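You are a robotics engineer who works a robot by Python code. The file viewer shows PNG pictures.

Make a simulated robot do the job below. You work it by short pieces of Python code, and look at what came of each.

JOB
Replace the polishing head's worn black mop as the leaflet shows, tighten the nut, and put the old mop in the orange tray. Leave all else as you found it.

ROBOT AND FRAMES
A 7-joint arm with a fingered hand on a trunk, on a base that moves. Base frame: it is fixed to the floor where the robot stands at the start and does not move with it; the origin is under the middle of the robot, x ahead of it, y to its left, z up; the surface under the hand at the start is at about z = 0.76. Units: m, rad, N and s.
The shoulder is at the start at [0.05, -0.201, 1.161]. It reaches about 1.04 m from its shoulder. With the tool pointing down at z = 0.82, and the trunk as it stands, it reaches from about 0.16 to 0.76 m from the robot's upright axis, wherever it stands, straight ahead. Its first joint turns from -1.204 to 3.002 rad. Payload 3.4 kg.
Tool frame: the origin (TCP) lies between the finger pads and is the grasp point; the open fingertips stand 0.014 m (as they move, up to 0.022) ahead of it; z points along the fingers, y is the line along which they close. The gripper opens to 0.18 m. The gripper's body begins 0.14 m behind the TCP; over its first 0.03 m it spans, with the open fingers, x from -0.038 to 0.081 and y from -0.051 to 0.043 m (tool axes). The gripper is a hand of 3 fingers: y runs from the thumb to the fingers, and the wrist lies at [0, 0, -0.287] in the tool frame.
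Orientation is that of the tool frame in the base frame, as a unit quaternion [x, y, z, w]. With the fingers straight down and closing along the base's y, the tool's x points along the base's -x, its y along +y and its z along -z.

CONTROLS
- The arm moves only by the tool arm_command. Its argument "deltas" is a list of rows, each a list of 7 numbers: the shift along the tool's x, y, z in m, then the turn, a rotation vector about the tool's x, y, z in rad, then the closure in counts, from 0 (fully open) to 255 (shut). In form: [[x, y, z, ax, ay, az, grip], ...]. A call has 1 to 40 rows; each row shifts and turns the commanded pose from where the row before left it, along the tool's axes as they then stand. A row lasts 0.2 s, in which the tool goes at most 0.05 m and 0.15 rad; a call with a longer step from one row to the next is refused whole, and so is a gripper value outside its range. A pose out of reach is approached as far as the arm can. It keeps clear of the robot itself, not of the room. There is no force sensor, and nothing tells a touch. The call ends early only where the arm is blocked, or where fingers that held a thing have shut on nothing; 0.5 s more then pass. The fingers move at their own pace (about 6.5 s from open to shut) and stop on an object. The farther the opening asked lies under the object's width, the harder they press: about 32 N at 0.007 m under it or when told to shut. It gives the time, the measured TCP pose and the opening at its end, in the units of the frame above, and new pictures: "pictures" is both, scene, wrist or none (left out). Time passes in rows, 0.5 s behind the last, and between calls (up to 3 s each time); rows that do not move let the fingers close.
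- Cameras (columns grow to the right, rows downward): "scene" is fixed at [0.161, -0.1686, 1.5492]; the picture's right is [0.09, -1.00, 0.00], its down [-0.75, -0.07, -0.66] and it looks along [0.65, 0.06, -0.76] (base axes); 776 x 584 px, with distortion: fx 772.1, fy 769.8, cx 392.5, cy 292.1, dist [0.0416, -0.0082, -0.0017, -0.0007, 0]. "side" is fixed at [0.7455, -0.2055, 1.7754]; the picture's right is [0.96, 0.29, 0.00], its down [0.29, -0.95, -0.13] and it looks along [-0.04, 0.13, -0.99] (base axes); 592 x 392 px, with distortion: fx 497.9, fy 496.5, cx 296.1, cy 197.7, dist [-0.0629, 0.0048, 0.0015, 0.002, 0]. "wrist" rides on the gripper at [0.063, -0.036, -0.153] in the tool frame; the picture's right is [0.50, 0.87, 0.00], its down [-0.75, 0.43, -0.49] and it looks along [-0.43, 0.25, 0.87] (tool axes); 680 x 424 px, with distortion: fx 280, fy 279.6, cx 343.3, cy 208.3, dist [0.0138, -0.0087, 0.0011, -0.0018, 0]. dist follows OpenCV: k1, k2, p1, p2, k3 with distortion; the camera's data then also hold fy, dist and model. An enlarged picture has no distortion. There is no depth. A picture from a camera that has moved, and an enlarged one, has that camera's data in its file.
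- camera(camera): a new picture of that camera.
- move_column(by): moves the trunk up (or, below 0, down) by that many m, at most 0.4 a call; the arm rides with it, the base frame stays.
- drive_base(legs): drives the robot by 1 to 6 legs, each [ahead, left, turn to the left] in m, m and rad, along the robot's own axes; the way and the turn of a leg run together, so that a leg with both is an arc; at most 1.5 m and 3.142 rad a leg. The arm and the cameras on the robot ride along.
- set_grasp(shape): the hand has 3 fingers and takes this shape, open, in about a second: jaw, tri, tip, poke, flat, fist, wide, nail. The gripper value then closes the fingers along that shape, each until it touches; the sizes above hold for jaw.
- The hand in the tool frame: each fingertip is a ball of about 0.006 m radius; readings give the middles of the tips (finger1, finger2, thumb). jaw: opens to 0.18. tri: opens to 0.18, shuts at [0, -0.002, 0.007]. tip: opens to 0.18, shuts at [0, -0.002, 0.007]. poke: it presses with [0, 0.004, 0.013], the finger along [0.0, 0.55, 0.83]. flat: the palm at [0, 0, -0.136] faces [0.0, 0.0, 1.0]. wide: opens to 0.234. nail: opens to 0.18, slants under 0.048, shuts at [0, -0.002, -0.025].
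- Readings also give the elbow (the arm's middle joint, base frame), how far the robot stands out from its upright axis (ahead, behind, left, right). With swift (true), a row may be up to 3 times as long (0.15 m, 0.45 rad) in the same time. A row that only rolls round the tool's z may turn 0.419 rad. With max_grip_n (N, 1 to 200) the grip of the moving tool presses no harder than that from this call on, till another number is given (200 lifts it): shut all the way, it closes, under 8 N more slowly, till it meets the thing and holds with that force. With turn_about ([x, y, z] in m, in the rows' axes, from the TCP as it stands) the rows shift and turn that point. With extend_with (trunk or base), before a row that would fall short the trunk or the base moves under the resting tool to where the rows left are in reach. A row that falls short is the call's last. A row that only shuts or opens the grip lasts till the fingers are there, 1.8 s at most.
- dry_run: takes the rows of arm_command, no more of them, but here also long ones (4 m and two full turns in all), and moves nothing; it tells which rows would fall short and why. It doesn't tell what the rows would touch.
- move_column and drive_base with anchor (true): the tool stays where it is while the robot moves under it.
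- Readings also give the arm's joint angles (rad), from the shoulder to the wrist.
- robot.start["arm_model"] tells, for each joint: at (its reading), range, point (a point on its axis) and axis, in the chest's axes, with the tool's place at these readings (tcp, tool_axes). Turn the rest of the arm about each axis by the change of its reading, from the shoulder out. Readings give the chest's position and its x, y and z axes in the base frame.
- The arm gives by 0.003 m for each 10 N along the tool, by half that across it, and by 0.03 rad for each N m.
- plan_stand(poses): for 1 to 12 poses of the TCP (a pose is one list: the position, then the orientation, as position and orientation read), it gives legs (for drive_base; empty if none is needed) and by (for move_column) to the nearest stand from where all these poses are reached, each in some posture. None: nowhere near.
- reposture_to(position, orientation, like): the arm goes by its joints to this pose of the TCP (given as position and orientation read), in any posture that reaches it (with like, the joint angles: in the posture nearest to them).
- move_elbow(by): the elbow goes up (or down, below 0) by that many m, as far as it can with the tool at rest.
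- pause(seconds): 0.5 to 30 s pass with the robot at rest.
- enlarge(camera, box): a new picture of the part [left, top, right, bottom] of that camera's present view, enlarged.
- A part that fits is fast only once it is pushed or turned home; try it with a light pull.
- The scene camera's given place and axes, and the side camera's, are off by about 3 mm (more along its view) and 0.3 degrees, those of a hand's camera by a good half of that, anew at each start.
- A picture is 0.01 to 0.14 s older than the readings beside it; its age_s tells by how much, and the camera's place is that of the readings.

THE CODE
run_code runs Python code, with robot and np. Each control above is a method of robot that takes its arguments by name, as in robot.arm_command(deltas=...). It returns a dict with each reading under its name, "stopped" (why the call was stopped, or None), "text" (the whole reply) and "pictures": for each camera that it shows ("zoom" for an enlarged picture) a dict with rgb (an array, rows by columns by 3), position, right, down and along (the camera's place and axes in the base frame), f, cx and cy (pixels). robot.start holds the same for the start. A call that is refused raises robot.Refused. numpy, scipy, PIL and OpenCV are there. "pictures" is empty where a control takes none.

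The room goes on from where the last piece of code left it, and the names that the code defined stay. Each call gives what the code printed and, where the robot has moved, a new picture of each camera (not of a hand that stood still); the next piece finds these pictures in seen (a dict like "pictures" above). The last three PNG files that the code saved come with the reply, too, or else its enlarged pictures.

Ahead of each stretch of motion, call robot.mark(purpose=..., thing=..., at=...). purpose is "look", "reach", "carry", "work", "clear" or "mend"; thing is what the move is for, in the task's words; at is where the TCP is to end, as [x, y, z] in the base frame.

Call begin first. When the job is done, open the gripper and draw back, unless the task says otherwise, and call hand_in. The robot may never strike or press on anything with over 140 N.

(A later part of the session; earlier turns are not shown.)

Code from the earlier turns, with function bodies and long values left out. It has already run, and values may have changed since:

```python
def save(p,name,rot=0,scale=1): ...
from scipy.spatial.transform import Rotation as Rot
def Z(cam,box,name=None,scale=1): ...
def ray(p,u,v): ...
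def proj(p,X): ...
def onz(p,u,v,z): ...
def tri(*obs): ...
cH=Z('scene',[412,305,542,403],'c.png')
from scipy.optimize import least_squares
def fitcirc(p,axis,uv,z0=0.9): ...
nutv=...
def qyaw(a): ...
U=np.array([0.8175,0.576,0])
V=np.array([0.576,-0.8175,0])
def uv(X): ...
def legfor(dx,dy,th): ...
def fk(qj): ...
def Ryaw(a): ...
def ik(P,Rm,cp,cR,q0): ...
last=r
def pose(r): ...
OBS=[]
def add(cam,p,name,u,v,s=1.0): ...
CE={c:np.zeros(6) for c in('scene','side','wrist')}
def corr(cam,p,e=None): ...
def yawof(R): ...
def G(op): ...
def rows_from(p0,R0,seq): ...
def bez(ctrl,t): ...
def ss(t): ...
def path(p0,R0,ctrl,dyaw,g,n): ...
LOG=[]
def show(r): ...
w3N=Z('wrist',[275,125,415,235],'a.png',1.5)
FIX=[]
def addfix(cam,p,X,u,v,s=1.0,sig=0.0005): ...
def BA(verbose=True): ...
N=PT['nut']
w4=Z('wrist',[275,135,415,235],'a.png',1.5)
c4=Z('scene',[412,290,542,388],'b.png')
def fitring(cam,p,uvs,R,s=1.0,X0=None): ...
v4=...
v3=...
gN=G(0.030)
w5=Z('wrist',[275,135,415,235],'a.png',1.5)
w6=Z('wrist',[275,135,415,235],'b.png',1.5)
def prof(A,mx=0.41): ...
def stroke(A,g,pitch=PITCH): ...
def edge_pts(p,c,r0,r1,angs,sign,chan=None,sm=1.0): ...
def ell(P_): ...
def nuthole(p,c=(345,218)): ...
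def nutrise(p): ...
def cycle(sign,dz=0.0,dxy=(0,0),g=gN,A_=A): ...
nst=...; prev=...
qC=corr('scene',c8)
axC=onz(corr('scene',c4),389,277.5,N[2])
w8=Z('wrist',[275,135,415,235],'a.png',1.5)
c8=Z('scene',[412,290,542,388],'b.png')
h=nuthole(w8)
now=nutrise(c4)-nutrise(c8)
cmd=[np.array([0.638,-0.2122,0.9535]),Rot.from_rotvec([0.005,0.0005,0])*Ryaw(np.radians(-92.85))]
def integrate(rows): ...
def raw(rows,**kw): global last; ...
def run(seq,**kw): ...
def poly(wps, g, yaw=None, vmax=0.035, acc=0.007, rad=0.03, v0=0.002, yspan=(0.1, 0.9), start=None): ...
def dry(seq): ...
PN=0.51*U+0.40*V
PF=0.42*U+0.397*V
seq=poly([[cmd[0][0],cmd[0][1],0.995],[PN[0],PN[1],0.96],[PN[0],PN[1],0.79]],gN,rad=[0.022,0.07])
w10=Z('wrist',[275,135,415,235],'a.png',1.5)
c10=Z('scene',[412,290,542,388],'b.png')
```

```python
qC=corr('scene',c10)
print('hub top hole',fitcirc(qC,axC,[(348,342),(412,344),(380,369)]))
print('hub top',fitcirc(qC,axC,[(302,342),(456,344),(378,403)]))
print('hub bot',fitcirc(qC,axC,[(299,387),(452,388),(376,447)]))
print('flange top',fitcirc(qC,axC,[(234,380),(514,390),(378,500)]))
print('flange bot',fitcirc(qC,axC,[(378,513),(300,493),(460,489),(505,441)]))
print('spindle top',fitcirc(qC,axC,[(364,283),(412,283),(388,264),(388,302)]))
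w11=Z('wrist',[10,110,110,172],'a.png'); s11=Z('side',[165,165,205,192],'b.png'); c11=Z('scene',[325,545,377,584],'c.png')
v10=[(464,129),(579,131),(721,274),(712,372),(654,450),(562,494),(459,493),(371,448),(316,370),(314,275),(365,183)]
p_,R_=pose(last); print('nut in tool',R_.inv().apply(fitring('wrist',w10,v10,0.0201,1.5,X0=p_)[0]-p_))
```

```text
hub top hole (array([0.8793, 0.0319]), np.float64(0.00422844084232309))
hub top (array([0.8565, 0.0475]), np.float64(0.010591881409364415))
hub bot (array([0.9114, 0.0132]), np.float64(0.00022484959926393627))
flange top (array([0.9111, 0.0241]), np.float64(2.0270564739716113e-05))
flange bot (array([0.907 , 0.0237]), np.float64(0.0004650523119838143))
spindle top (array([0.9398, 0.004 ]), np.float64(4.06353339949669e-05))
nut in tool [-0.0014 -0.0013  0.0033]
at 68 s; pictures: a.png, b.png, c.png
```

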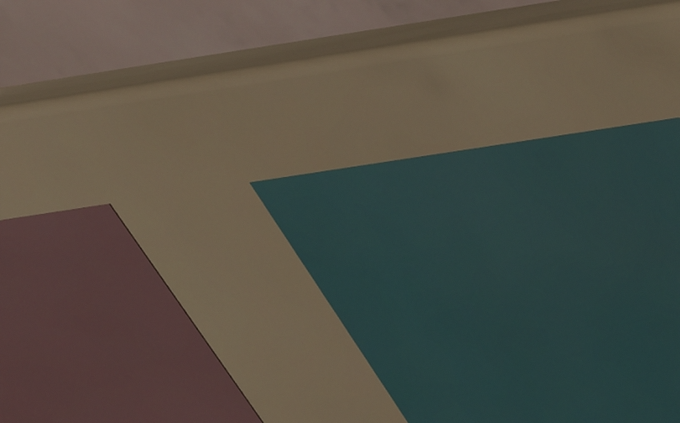

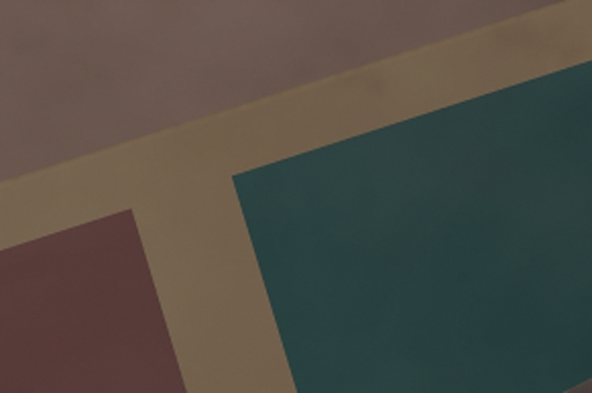

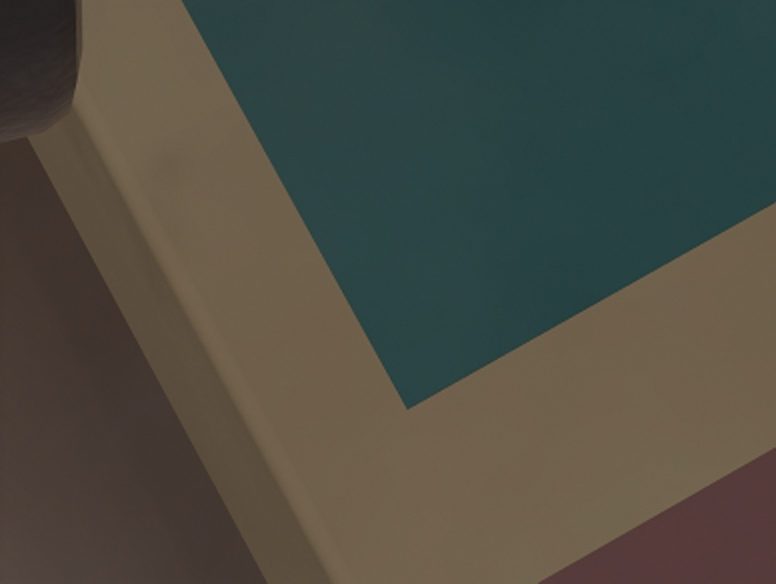

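```python
print('hub top hole',fitcirc(qC,axC,[(348,342),(412,344),(380,369)],0.93))
print('hub top',fitcirc(qC,axC,[(302,342),(456,344),(378,403)],0.93))
add('wrist',w11,'mat',250,182);add('side',s11,'mat',232,176);add('scene',c11,'mat',407.5,409)
add('wrist',w4,'nut',*nuthole(w4)[:2]); add('wrist',w5,'nut',*nuthole(w5)[:2]); add('wrist',w6,'nut',*nuthole(w6)[:2])
CE0={k:v.copy() for k,v in CE.items()}
def BA(verbose=True):
    names=sorted({o[2] for o in OBS})
    X0=np.concatenate([tri(*[(o[1],o[3],o[4]) for o in OBS if o[2]==n])[0] for n in names])
    keys=sorted({tuple(o[1]['position']) for o in OBS if o[0]=='wrist'}); K=len(keys); nb=21+6*K
    sg=np.r_[np.r_[[.003,.003,.005]+[.005]*3,[.003,.003,.005]+[.005]*3,[.0017,.0017,.003]+[.003]*3]/1.2,[.001,.001,.001],([.0007]*3+[.0025]*3)*K]
    k3=keys.index(tuple(w3N['position']))
    def res(x):
        E=dict(scene=x[:6],side=x[6:12],wrist=x[12:18]); out=[x[:nb]/sg]
        for cam,p,n,u,v in OBS:
            o,d=ray(corr(cam,p,E[cam]),u,v); i=names.index(n)
            if cam=='wrist':
                k=keys.index(tuple(p['position'])); e=x[21+6*k:27+6*k]
                tcp=p['position']+0.1690*p['along']-0.0121*p['down']; Rr=Rot.from_rotvec(e[3:])
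                o=tcp+Rr.apply(o-tcp)+e[:3]; d=Rr.apply(d)
                if p['position'][0]<0.4: o=o+x[18:21]
            w=x[nb+3*i:nb+3+3*i]-o
            out.append((w-d*(w@d))/0.0002)
        for cam,p,X,u,v,sig in FIX:
            o,d=ray(corr(cam,p,E[cam]),u,v); w=X-o
            if cam!='wrist': w=w+x[21+6*k3:24+6*k3]
            out.append((w-d*(w@d))/0.0008)
        return np.concatenate(out)
    s=least_squares(res,np.r_[np.zeros(nb),X0],x_scale=1e-3)
    CE.update(scene=s.x[:6],side=s.x[6:12],wrist=s.x[12:18])
    sd=np.sqrt(np.diag(np.linalg.inv(s.jac.T@s.jac)))
    PT={n:s.x[nb+3*i:nb+3+3*i] for i,n in enumerate(names)}
    if verbose:
        for i,n in enumerate(names): print(n,PT[n],sd[nb+3*i:nb+3+3*i])
        print(CE,s.x[18:21],'max res',np.abs(s.fun).max())
    return PT
PT=BA()
print('nut in tool',R_.inv().apply(fitring('wrist',w10,v10,0.02,1.5,X0=p_)[0]-p_))
print(fitring('wrist',w4,v4,0.02,1.5),fitring('wrist',w3N,v3,0.02,1.5),fitring('scene',cH,nutv,0.02))
```

```text
hub top hole (array([0.9231, 0.0054]), np.float64(3.657414487749731e-05))
hub top (array([0.9236, 0.0131]), np.float64(0.0002368814040346074))
blue [ 0.7703 -0.0521  0.8032] [0.0008 0.0006 0.0014]
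mat [ 0.4632 -0.1032  0.7598] [0.0007 0.0006 0.0013]
nut [ 0.6387 -0.2127  0.9415] [0.0006 0.0004 0.001 ]
s1 [ 0.6511 -0.1335  0.7707] [0.0007 0.0005 0.0013]
s2 [ 0.5593 -0.1982  0.7715] [0.0006 0.0006 0.0013]
s3 [ 0.6251 -0.2915  0.7712] [0.0007 0.0006 0.0013]
yel [ 0.8456 -0.1585  0.8028] [0.0009 0.0006 0.0014]
{'scene': array([ 0.0007, -0.001 ,  0.0026,  0.0018,  0.0016, -0.0017]), 'side': array([-0.0003,  0.0012,  0.0002,  0.0024,  0.0007,  0.0024]), 'wrist': array([-0.0017,  0.0016, -0.0004,  0.0004, -0.0025, -0.0011])} [-0.0004 -0.0003  0.0002] max res 1.316793767543791
nut in tool [-0.001  -0.0013  0.0026]
(array([ 0.6375, -0.2118,  0.9426]), np.float64(0.00010273097024996597)) (array([ 0.6387, -0.2128,  0.9421]), np.float64(0.00012268987193933892)) (array([ 0.6362, -0.2126,  0.9447]), np.float64(0.00026126452018106205))
at 68 s; pictures: none, as the robot has not moved
```

```python
seq=poly([[PN[0],PN[1],0.7798]],gN,vmax=0.004,acc=0.002,v0=0.0015)
seq+=[(seq[-1][0],seq[-1][1],gN),(seq[-1][0],seq[-1][1],G(0.052))]
r=run(seq)
w12=Z('wrist',[275,135,415,235],'a.png',1.5); print(nuthole(w10),nuthole(w12))
```

```text
t 70.3 stop None p [ 0.6483 -0.0324  0.78  ] yaw -92.8 tilt [ 0.0041 -0.0043] open 0.0536
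  tips [[0.0276, 0.0159, 0.0071], [-0.0281, 0.0162, 0.0064], [-0.0004, -0.0322, 0.0072]] 
  q [1.649, 0.909, -1.803, 2.126, -1.723, 1.365, -2.274] elbow [0.4313, -0.3045, 1.1454] base [0.3422, 0.2645, -0.422] chest [0.3742, 0.2472, 1.1624]
  cmd [ 0.6473 -0.0332  0.7798] read-cmd [ 0.001   0.0008  0.0002  0.0041 -0.0043  0.0017]
[343.7047 214.1601  33.1388  36.6892  72.    ] [335.9576 209.9057  33.2961  36.5828  72.    ]
at 70 s; pictures: scene, wrist, side, a.png
```

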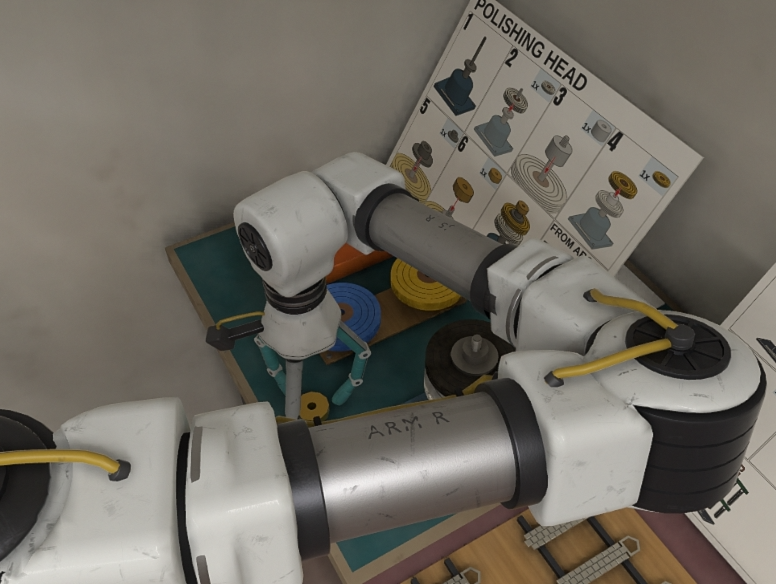

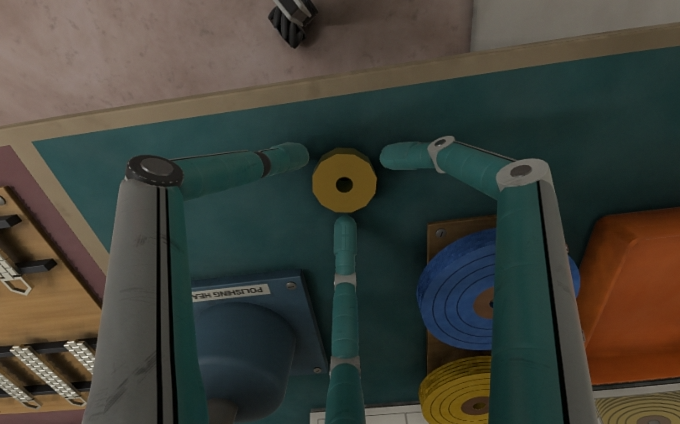

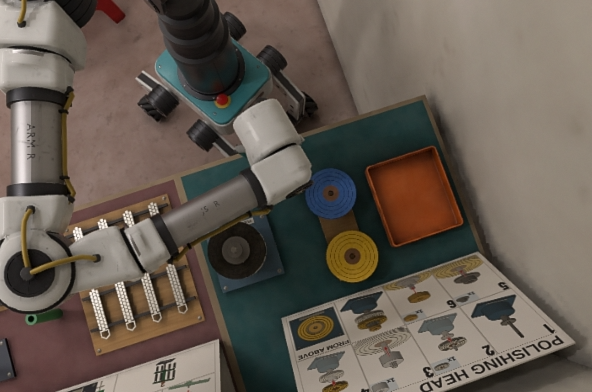

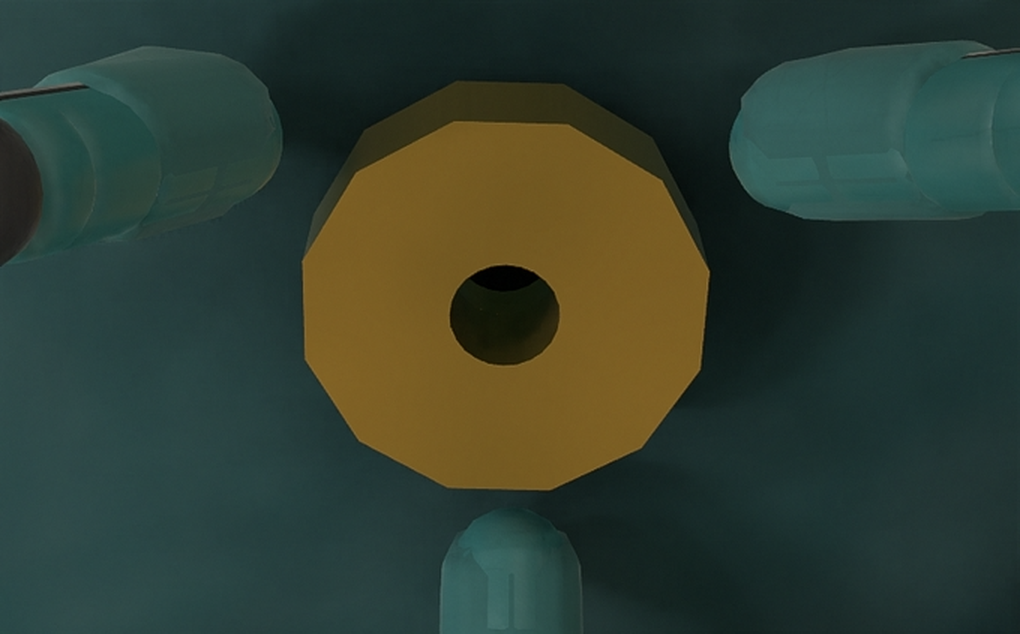

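```python
nutplace=[cmd[0].copy(),cmd[1]]
SP=np.array([0.6383,-0.2125,0.940])
robot.mark(purpose='reach',thing='flange',at=[0.6383,-0.2125,0.925])
seq=poly([[PN[0],PN[1],0.96],[SP[0],SP[1],0.99],[SP[0],SP[1],0.9275]],lambda f,p:G(0.052) if f<0.15 else G(0.038),yaw=-145,rad=[0.07,0.03],yspan=(0.08,0.9))
print(len(seq),max(abs(w[5]) for w in rows_from(*cmd,seq)))
r=run(seq)
w13=Z('wrist',[275,135,415,235],'a.png',1.5); c13=Z('scene',[412,290,542,388],'b.png')
p_,R_=pose(last); T=p_+R_.apply(last['fingertips']); print(T); print(proj(corr('scene',c13),T))
print(proj(corr('wrist',w13),[SP,[SP[0],SP[1],0.9233]])*1.5)
```

```text
17 0.09592459237803662
t 74.0 stop None p [ 0.6387 -0.2128  0.9284] yaw -144.7 tilt [-0.0025  0.0013] open 0.0374
  tips [[0.0207, 0.0134, 0.0068], [-0.0223, 0.0114, 0.007], [-0.0003, -0.0249, 0.0073]] 
  q [1.904, 1.248, -1.691, 1.909, -1.477, 1.642, -1.939] elbow [0.3028, -0.3233, 1.192] base [0.3422, 0.2645, -0.422] chest [0.3734, 0.2462, 1.1626]
  cmd [ 0.6383 -0.2125  0.9275] read-cmd [ 0.0004 -0.0003  0.0009 -0.0025  0.0013  0.0048]
[[ 0.6633 -0.2118  0.9216]
 [ 0.6271 -0.235   0.9215]
 [ 0.6241 -0.1927  0.9211]]
[[375.4353 235.689 ]
 [509.5954 414.3466]
 [257.2006 411.918 ]]
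[[518.8201 379.6243]
 [517.7331 302.5157]]
at 74 s; pictures: scene, wrist, side, a.png, b.png
```

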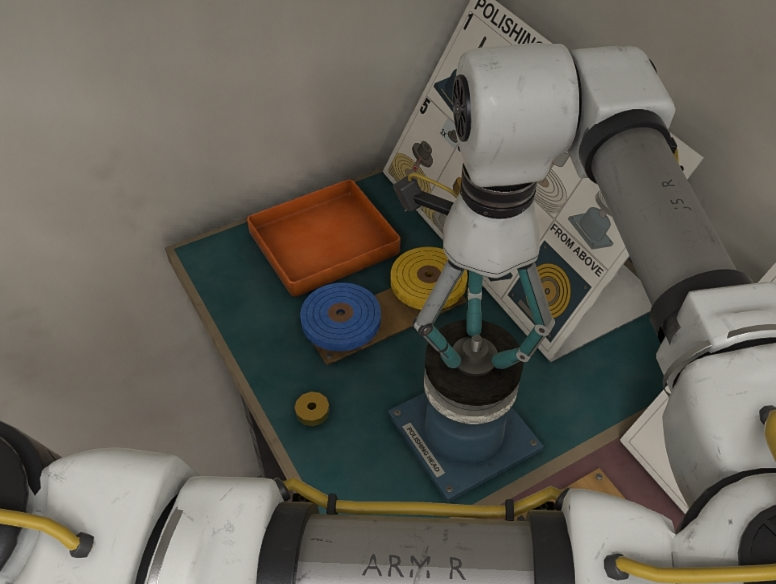

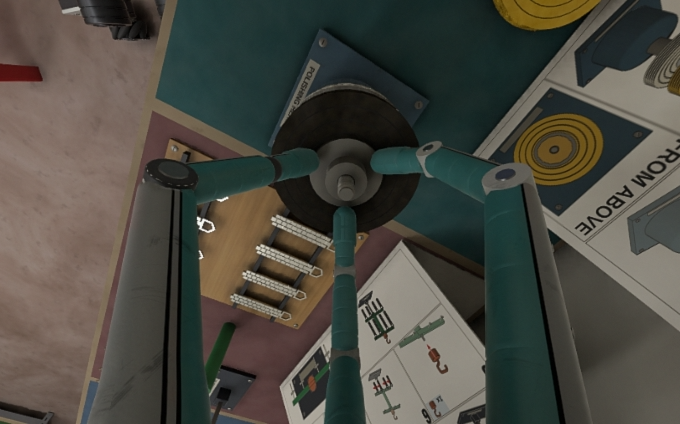

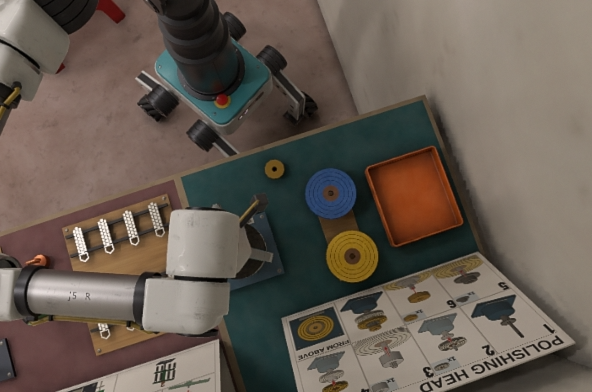

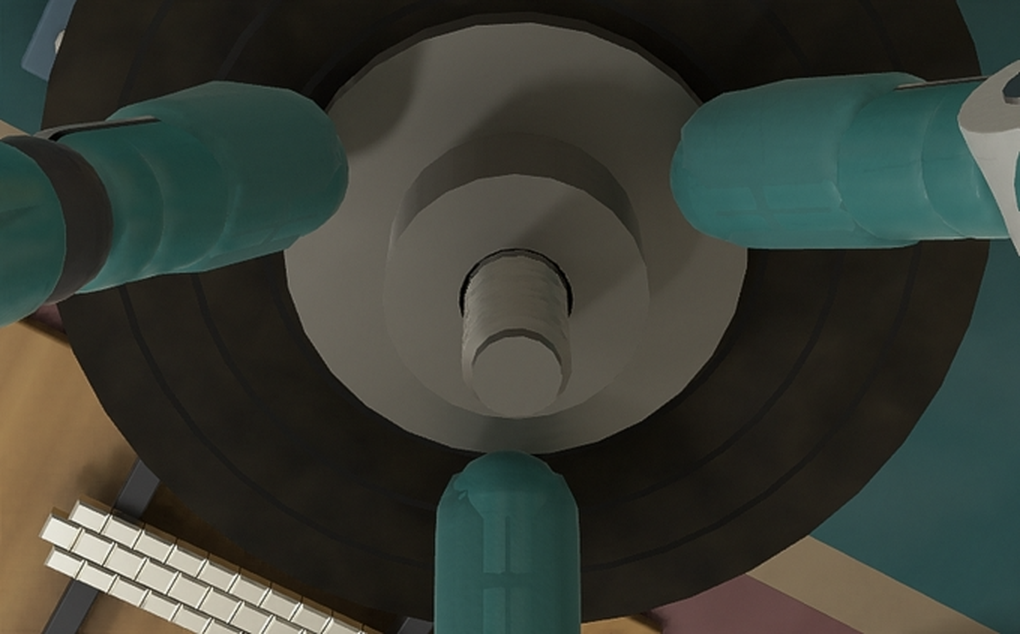

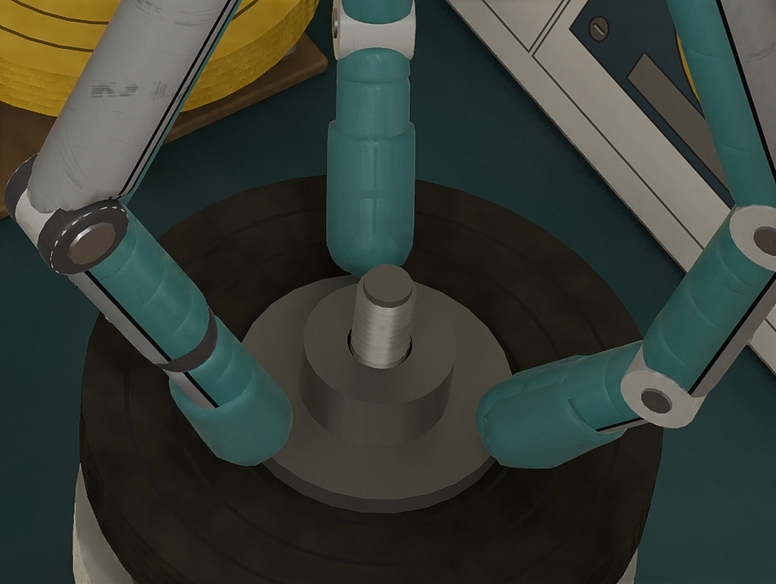

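```python
gF=G(0.017)
r=raw([[0,0,0.00125,0,0,0,G(0.034)]]*2+[[0,0,0,0,0,0,gF]]*3,max_grip_n=18)
flangegrip=[cmd[0].copy(),cmd[1]]
w14=Z('wrist',[275,135,415,235],'a.png',1.5); c14=Z('scene',[412,290,542,388],'b.png'); w14F=robot.camera(camera='wrist')['pictures']['wrist']
```

```text
t 75.1 stop None p [ 0.638  -0.212   0.9278] yaw -144.7 tilt [-0.0038 -0.0012] open 0.0296
  tips [[0.0136, 0.008, 0.0065], [-0.0138, 0.0084, 0.0053], [-0.0002, -0.0164, 0.0047]] 
  q [1.901, 1.25, -1.693, 1.913, -1.48, 1.637, -1.939] elbow [0.3003, -0.3231, 1.1881] base [0.3422, 0.2645, -0.422] chest [0.3734, 0.2463, 1.1626]
  cmd [ 0.6383 -0.2125  0.925 ] read-cmd [-0.0003  0.0005  0.0028 -0.0038 -0.0012  0.0048]
at 75 s; pictures: scene, wrist, side, a.png, b.png
```

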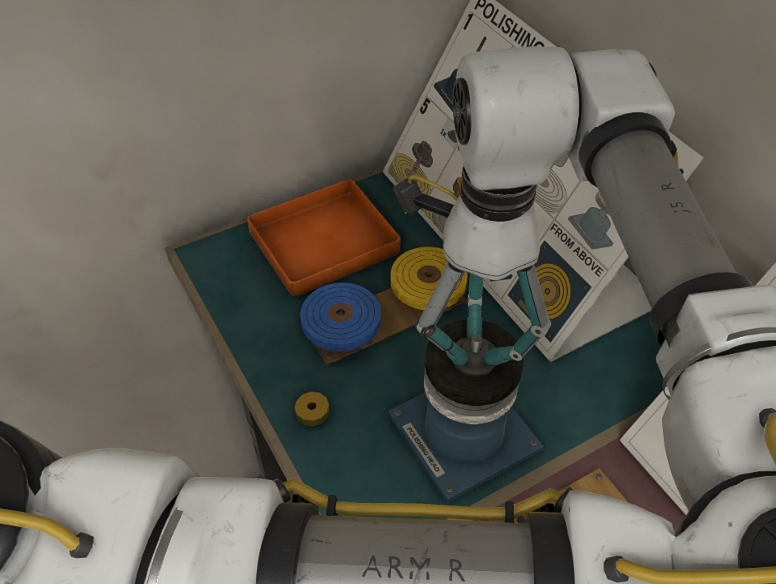

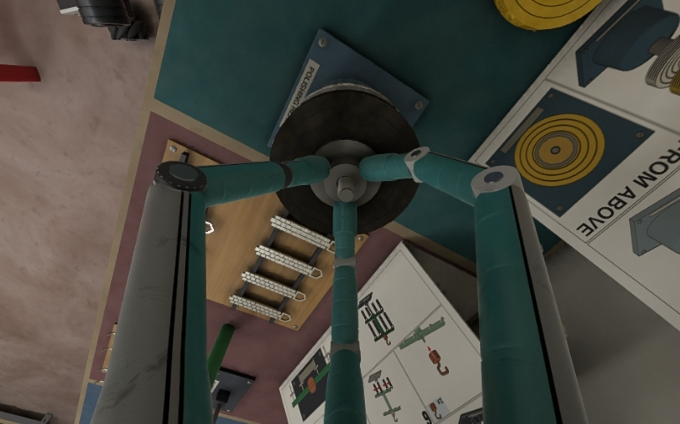

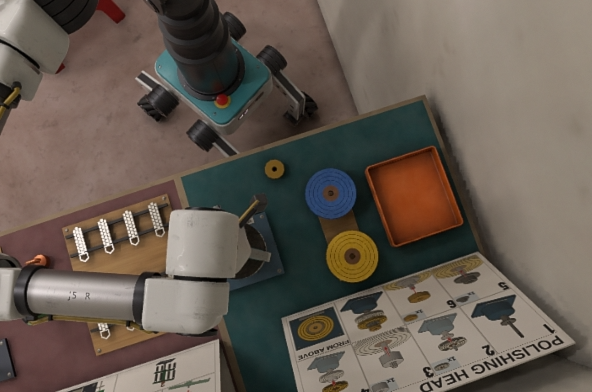

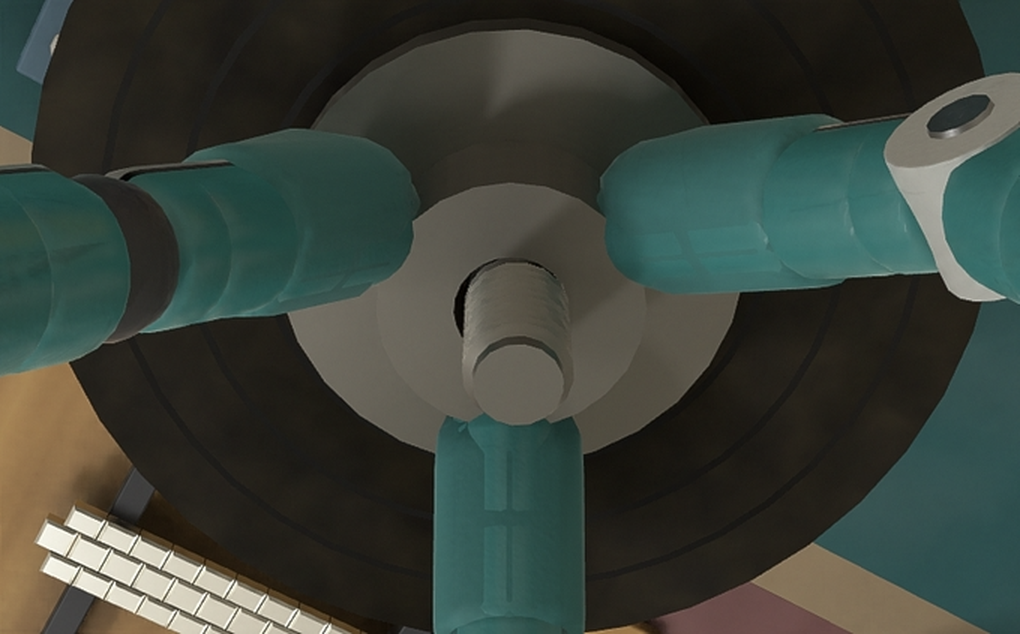

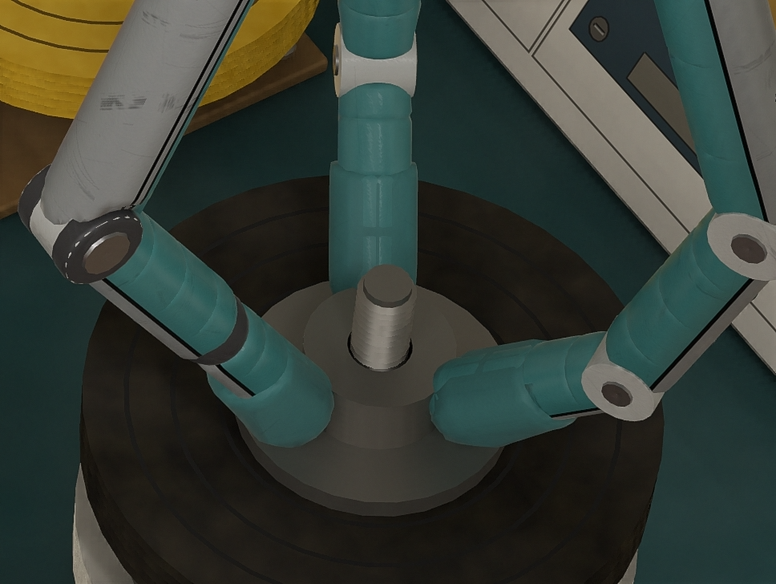

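```python
robot.mark(purpose='carry',thing='flange',at=[float(PF[0]),float(PF[1]),0.779])
r=raw([[0.00025,0.00043,-0.002,0,0,0,gF],[0,0,-0.005,0,0,0,gF],[0,0,-0.006,0,0,0,gF],[0,0,-0.004,0,0,0,gF]])
w15=Z('wrist',[275,135,415,235],'a.png',1.5); c15=Z('scene',[412,290,542,388],'b.png')
```

```text
t 76.5 stop None p [ 0.6385 -0.2135  0.944 ] yaw -144.7 tilt [-0.0025  0.0013] open 0.0296
  tips [[0.0136, 0.008, 0.0065], [-0.013, 0.0071, 0.0057], [-0.0006, -0.0166, 0.0051]] 
  q [1.92, 1.243, -1.672, 1.902, -1.461, 1.672, -1.941] elbow [0.304, -0.3238, 1.1945] base [0.3422, 0.2645, -0.422] chest [0.3735, 0.2461, 1.1626]
  cmd [ 0.6388 -0.2127  0.942 ] read-cmd [-0.0003 -0.0008  0.002  -0.0025  0.0013  0.0048]
at 76 s; pictures: scene, wrist, side, a.png, b.png
```

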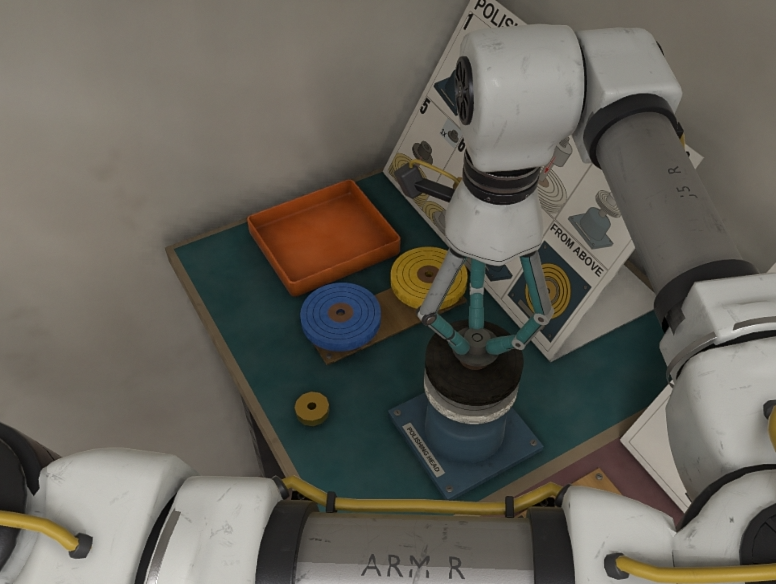

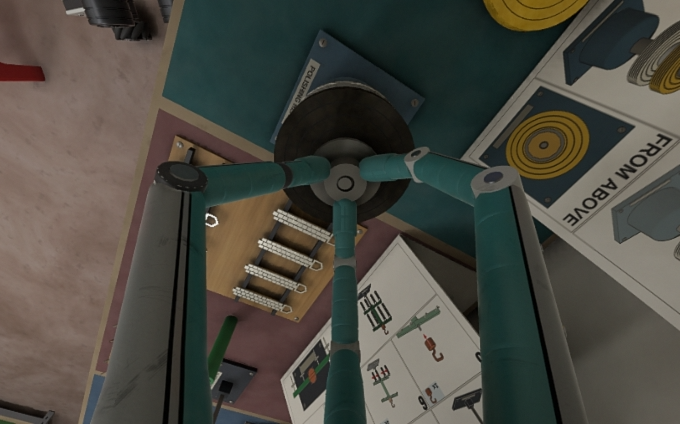

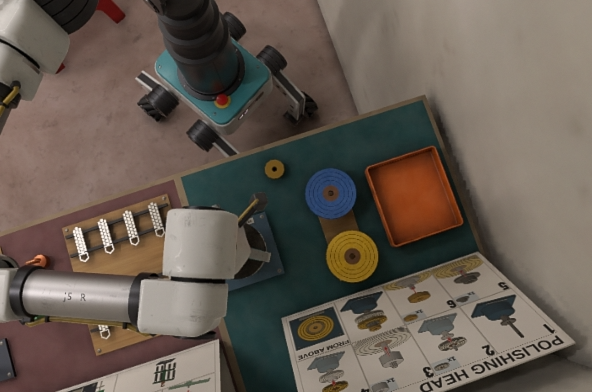

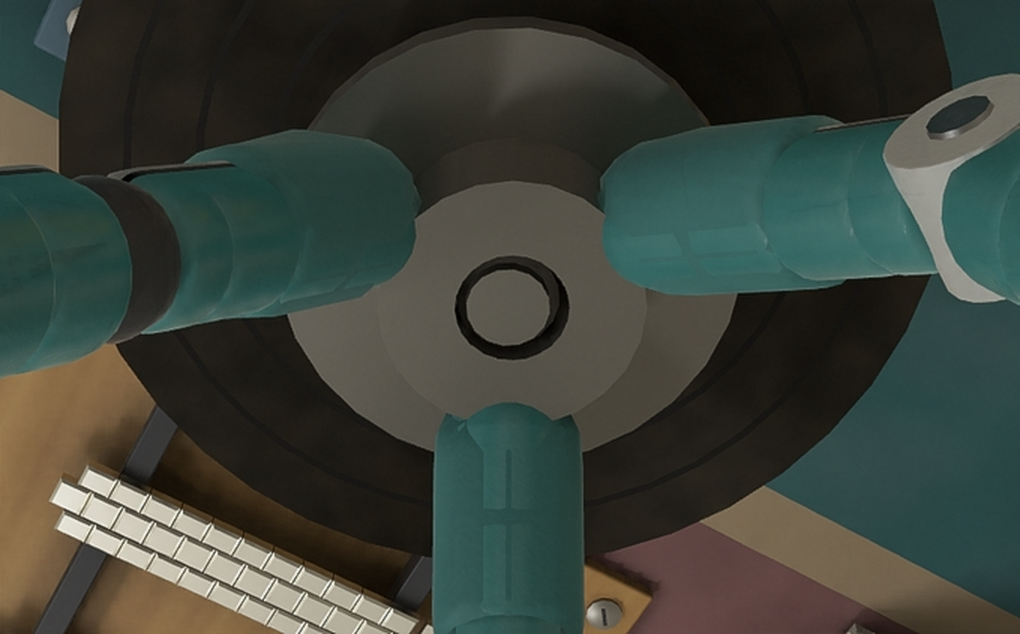

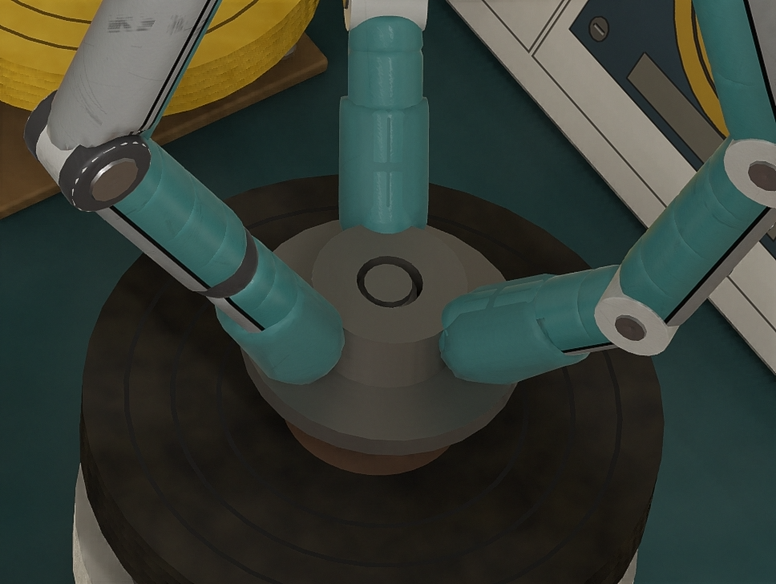

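```python
flangeref=[cmd[0].copy(),cmd[1],robot.camera(camera='wrist')['pictures']['wrist']]
seq=poly([[cmd[0][0],cmd[0][1],0.995],[PF[0],PF[1],0.97],[PF[0],PF[1],0.7772]],gF,rad=[0.022,0.05],vmax=0.03,acc=0.005)
d=robot.dry_run(deltas=rows_from(*cmd,seq)); print(d['text'])
if 'every row' in d['text']:
    r=run(seq)
    w16=Z('wrist',[275,135,415,235],'a.png',1.5)
```

```text
every row is in reach
fingertips at the last pose, as now bent (base frame): [[0.588, -0.082, 0.772], [0.566, -0.096, 0.773], [0.563, -0.07, 0.773]]
t 80.6 stop None p [ 0.573  -0.0821  0.7785] yaw -144.7 tilt [-0.0025  0.0013] open 0.0295
  tips [[0.0136, 0.008, 0.0065], [-0.0117, 0.0085, 0.0049], [-0.0006, -0.0166, 0.0051]] 
  q [1.639, 1.185, -1.829, 2.272, -1.773, 1.365, -1.491] elbow [0.3281, -0.3247, 1.1489] base [0.3422, 0.2645, -0.422] chest [0.3742, 0.2464, 1.164]
  cmd [ 0.572  -0.0826  0.7772] read-cmd [ 0.001   0.0005  0.0013 -0.0025  0.0013  0.0048]
at 81 s; pictures: scene, wrist, side, a.png
```

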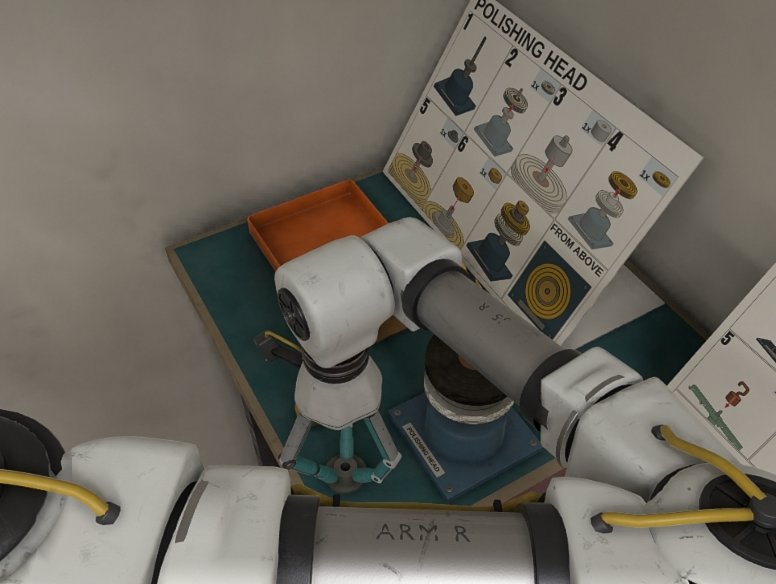

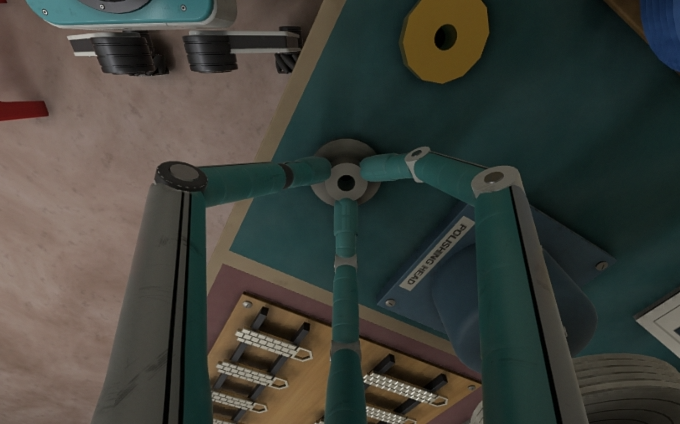

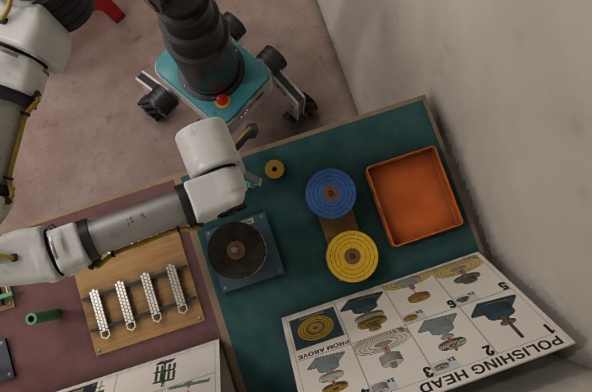

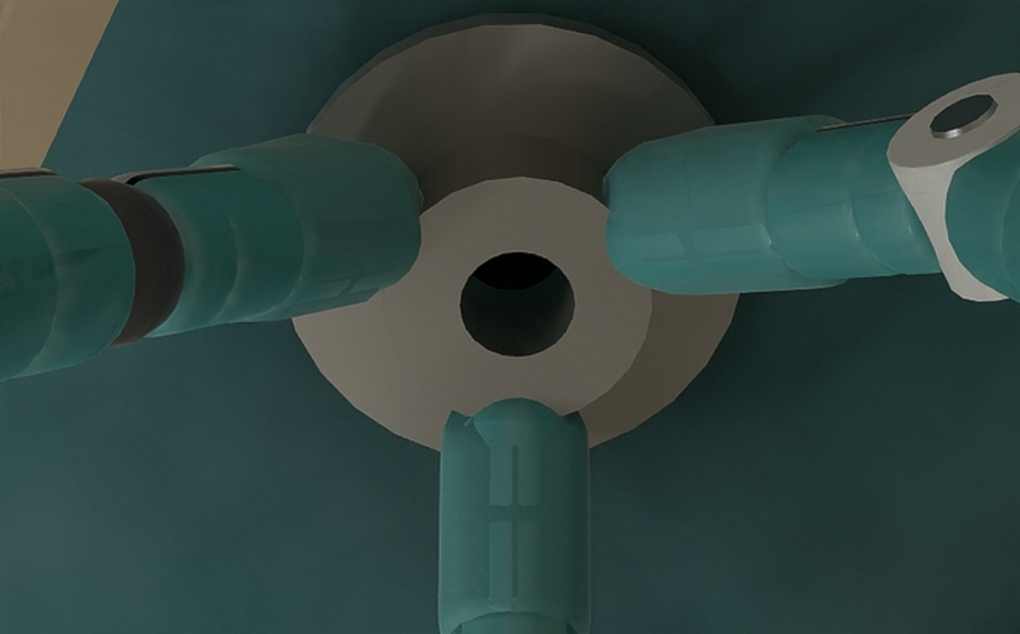

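```python
flangeplace=[cmd[0].copy(),cmd[1]]
robot.mark(purpose='clear',thing='flange',at=[float(PF[0]),float(PF[1]),0.7772])
r=raw([[0,0,0,0,0,0,G(0.042)]])
w17=Z('wrist',[275,135,415,235])
robot.mark(purpose='reach',thing='worn black mop',at=[0.6385,-0.2126,0.906])
seq=poly([[PF[0],PF[1],0.965],[0.6385,-0.2126,0.985],[0.6385,-0.2126,0.9055]],G(0.12),rad=[0.05,0.025],vmax=0.024,acc=0.004)
print(len(seq),[round(s_[0][2],3) for s_ in seq])
r=run(seq)
w18=Z('wrist',[235,105,455,265],'a.png',1.5); c18=Z('scene',[385,300,565,435],'b.png')
p_,R_=pose(last); T=p_+R_.apply(last['fingertips']); print(T); print(proj(corr('scene',c18),T))
save(w17,'c.png')
```

```text
t 82.2 stop None p [ 0.5718 -0.0825  0.7771] yaw -144.7 tilt [-0.0044  0.0007] open 0.0431
  tips [[0.0248, 0.0138, 0.0067], [-0.0229, 0.0141, 0.0078], [0.0002, -0.0272, 0.0075]] 
  q [1.637, 1.187, -1.829, 2.274, -1.777, 1.363, -1.489] elbow [0.3281, -0.3247, 1.1489] base [0.3422, 0.2645, -0.422] chest [0.3742, 0.2466, 1.164]
  cmd [ 0.572  -0.0826  0.7772] read-cmd [-0.0002  0.0001 -0.0001 -0.0044  0.0007  0.0048]
23 [np.float64(0.779), np.float64(0.785), np.float64(0.794), np.float64(0.808), np.float64(0.825), np.float64(0.846), np.float64(0.868), np.float64(0.891), np.float64(0.914), np.float64(0.937), np.float64(0.956), np.float64(0.968), np.float64(0.973), np.float64(0.976), np.float64(0.979), np.float64(0.982), np.float64(0.973), np.float64(0.953), np.float64(0.936), np.float64(0.923), np.float64(0.913), np.float64(0.907), np.float64(0.906)]
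t 87.2 stop None p [ 0.639  -0.2124  0.9063] yaw -144.7 tilt [-0.0044  0.0007] open 0.1197
  tips [[0.0573, 0.0334, 0.0086], [-0.0571, 0.0326, 0.0085], [-0.0004, -0.067, 0.0075]] 
  q [1.859, 1.253, -1.696, 1.916, -1.506, 1.602, -1.939] elbow [0.3006, -0.3262, 1.1889] base [0.3422, 0.2645, -0.422] chest [0.3736, 0.2459, 1.1635]
  cmd [ 0.6385 -0.2126  0.9055] read-cmd [ 0.0005  0.0002  0.0008 -0.0044  0.0007  0.0048]
[[ 0.7051 -0.2066  0.8976]
 [ 0.6112 -0.272   0.8981]
 [ 0.6    -0.158   0.8986]]
[[362.2454  55.9379]
 [633.9377 383.3187]
 [143.0152 385.6705]]
at 87 s; pictures: scene, wrist, side, a.png, b.png, c.png
```

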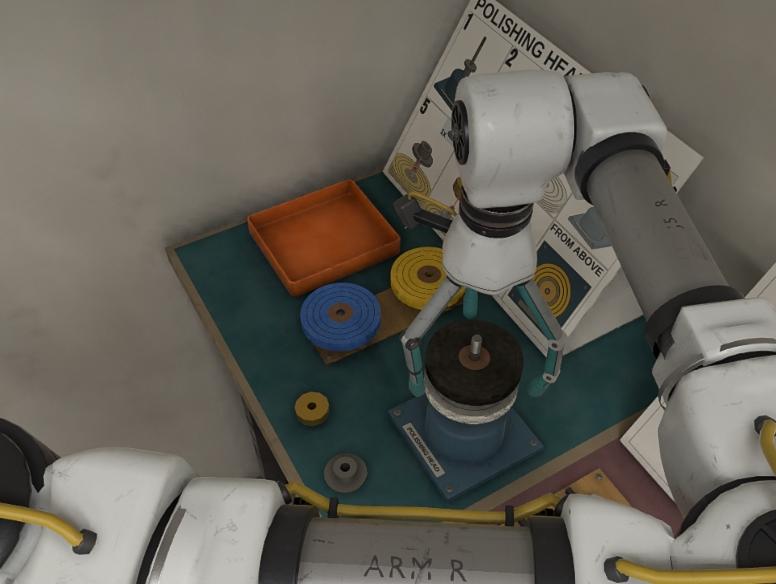

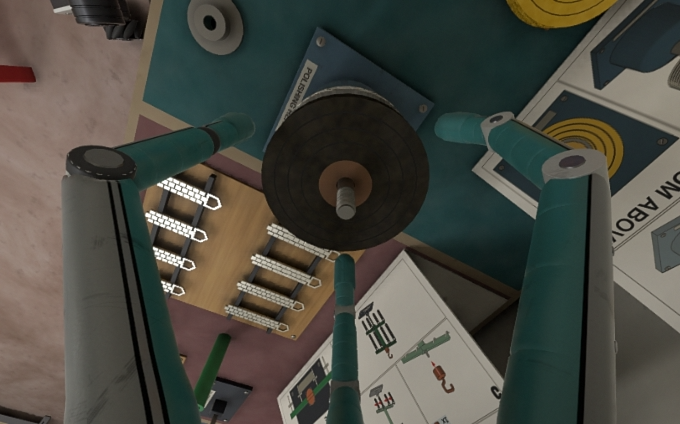

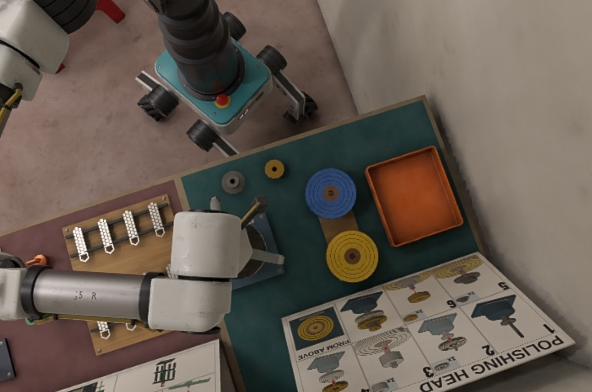

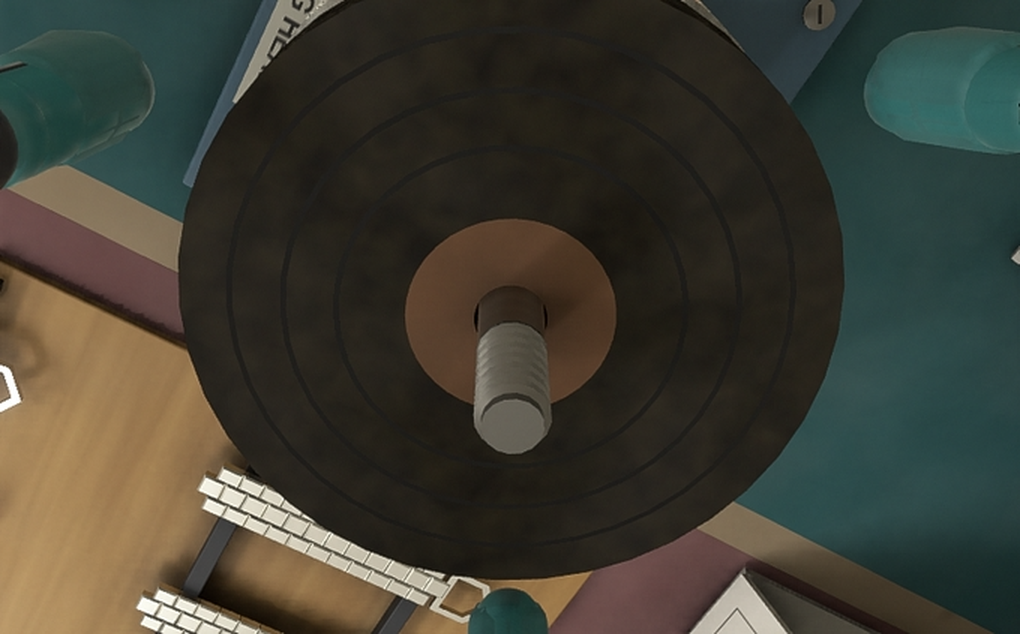

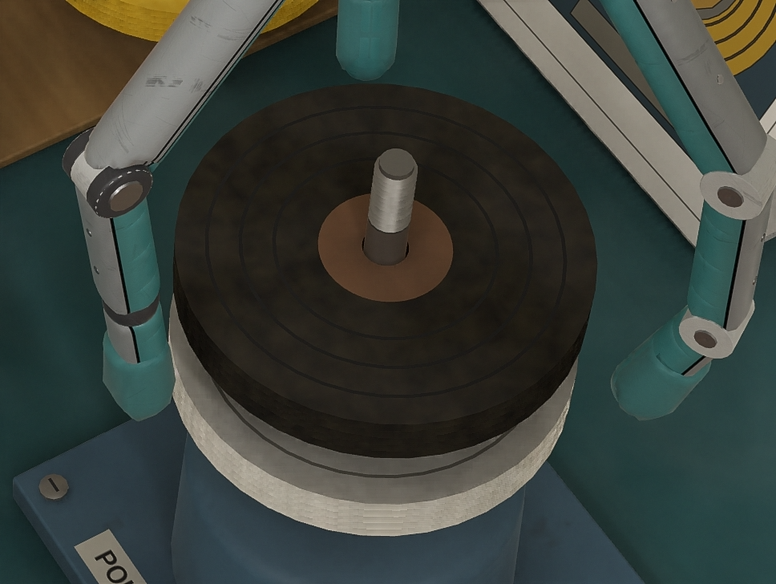

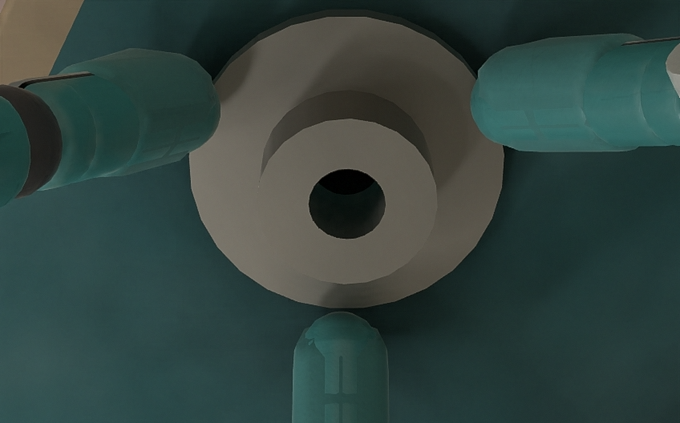

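```python
gM=G(0.088)
r=raw([[0,0,0,0,0,0,gM]]*3,max_grip_n=18)
mopgrip=[cmd[0].copy(),cmd[1]]
w19=Z('wrist',[275,135,415,235],'a.png',1.5); w19F=robot.camera(camera='wrist')['pictures']['wrist']; c19=Z('scene',[412,290,542,388])
TC=np.array([0.9328,-0.0065,0.0])
if 0.09<r['opening']<0.106:
    robot.mark(purpose='carry',thing='worn black mop',at=[0.933,-0.006,0.777])
    r=raw([[0,0,-d,0,0,0,gM] for d in (0.002,0.005,0.008,0.009,0.008,0.006,0.003)])
w20=Z('wrist',[275,135,415,235],'b.png',1.5); c20=Z('scene',[412,290,542,388],'c.png'); w20F=robot.camera(camera='wrist')['pictures']['wrist']
REFB=[[290,15,370,75],[380,70,460,130],[520,90,640,180],[230,215,330,310],[365,240,500,340],[170,0,260,70]]
w20R=[Z('wrist',b) for b in REFB]; mopref=[cmd[0].copy(),cmd[1]]
```

```text
t 88.5 stop None p [ 0.6389 -0.2122  0.9058] yaw -144.7 tilt [-0.0044  0.0007] open 0.0924
  tips [[0.0467, 0.0262, 0.0067], [-0.0451, 0.0269, 0.0072], [0.0003, -0.0515, 0.0066]] 
  q [1.857, 1.253, -1.696, 1.916, -1.508, 1.6, -1.939] elbow [0.3013, -0.3244, 1.1866] base [0.3422, 0.2645, -0.422] chest [0.3734, 0.2462, 1.1635]
  cmd [ 0.6385 -0.2126  0.9055] read-cmd [ 0.0004  0.0004  0.0003 -0.0044  0.0007  0.0048]
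t 90.3 stop None p [ 0.6391 -0.212   0.9472] yaw -144.7 tilt [-0.0019 -0.0006] open 0.0921
  tips [[0.0467, 0.0262, 0.0067], [-0.0451, 0.0269, 0.0072], [0.0003, -0.0515, 0.0066]] 
  q [1.904, 1.243, -1.646, 1.901, -1.461, 1.684, -1.941] elbow [0.3054, -0.3218, 1.1935] base [0.3422, 0.2645, -0.422] chest [0.3736, 0.2461, 1.1635]
  cmd [ 0.6385 -0.2126  0.9465] read-cmd [ 0.0006  0.0006  0.0007 -0.0019 -0.0006  0.0048]
at 90 s; pictures: scene, wrist, side, a.png, b.png, c.png
```

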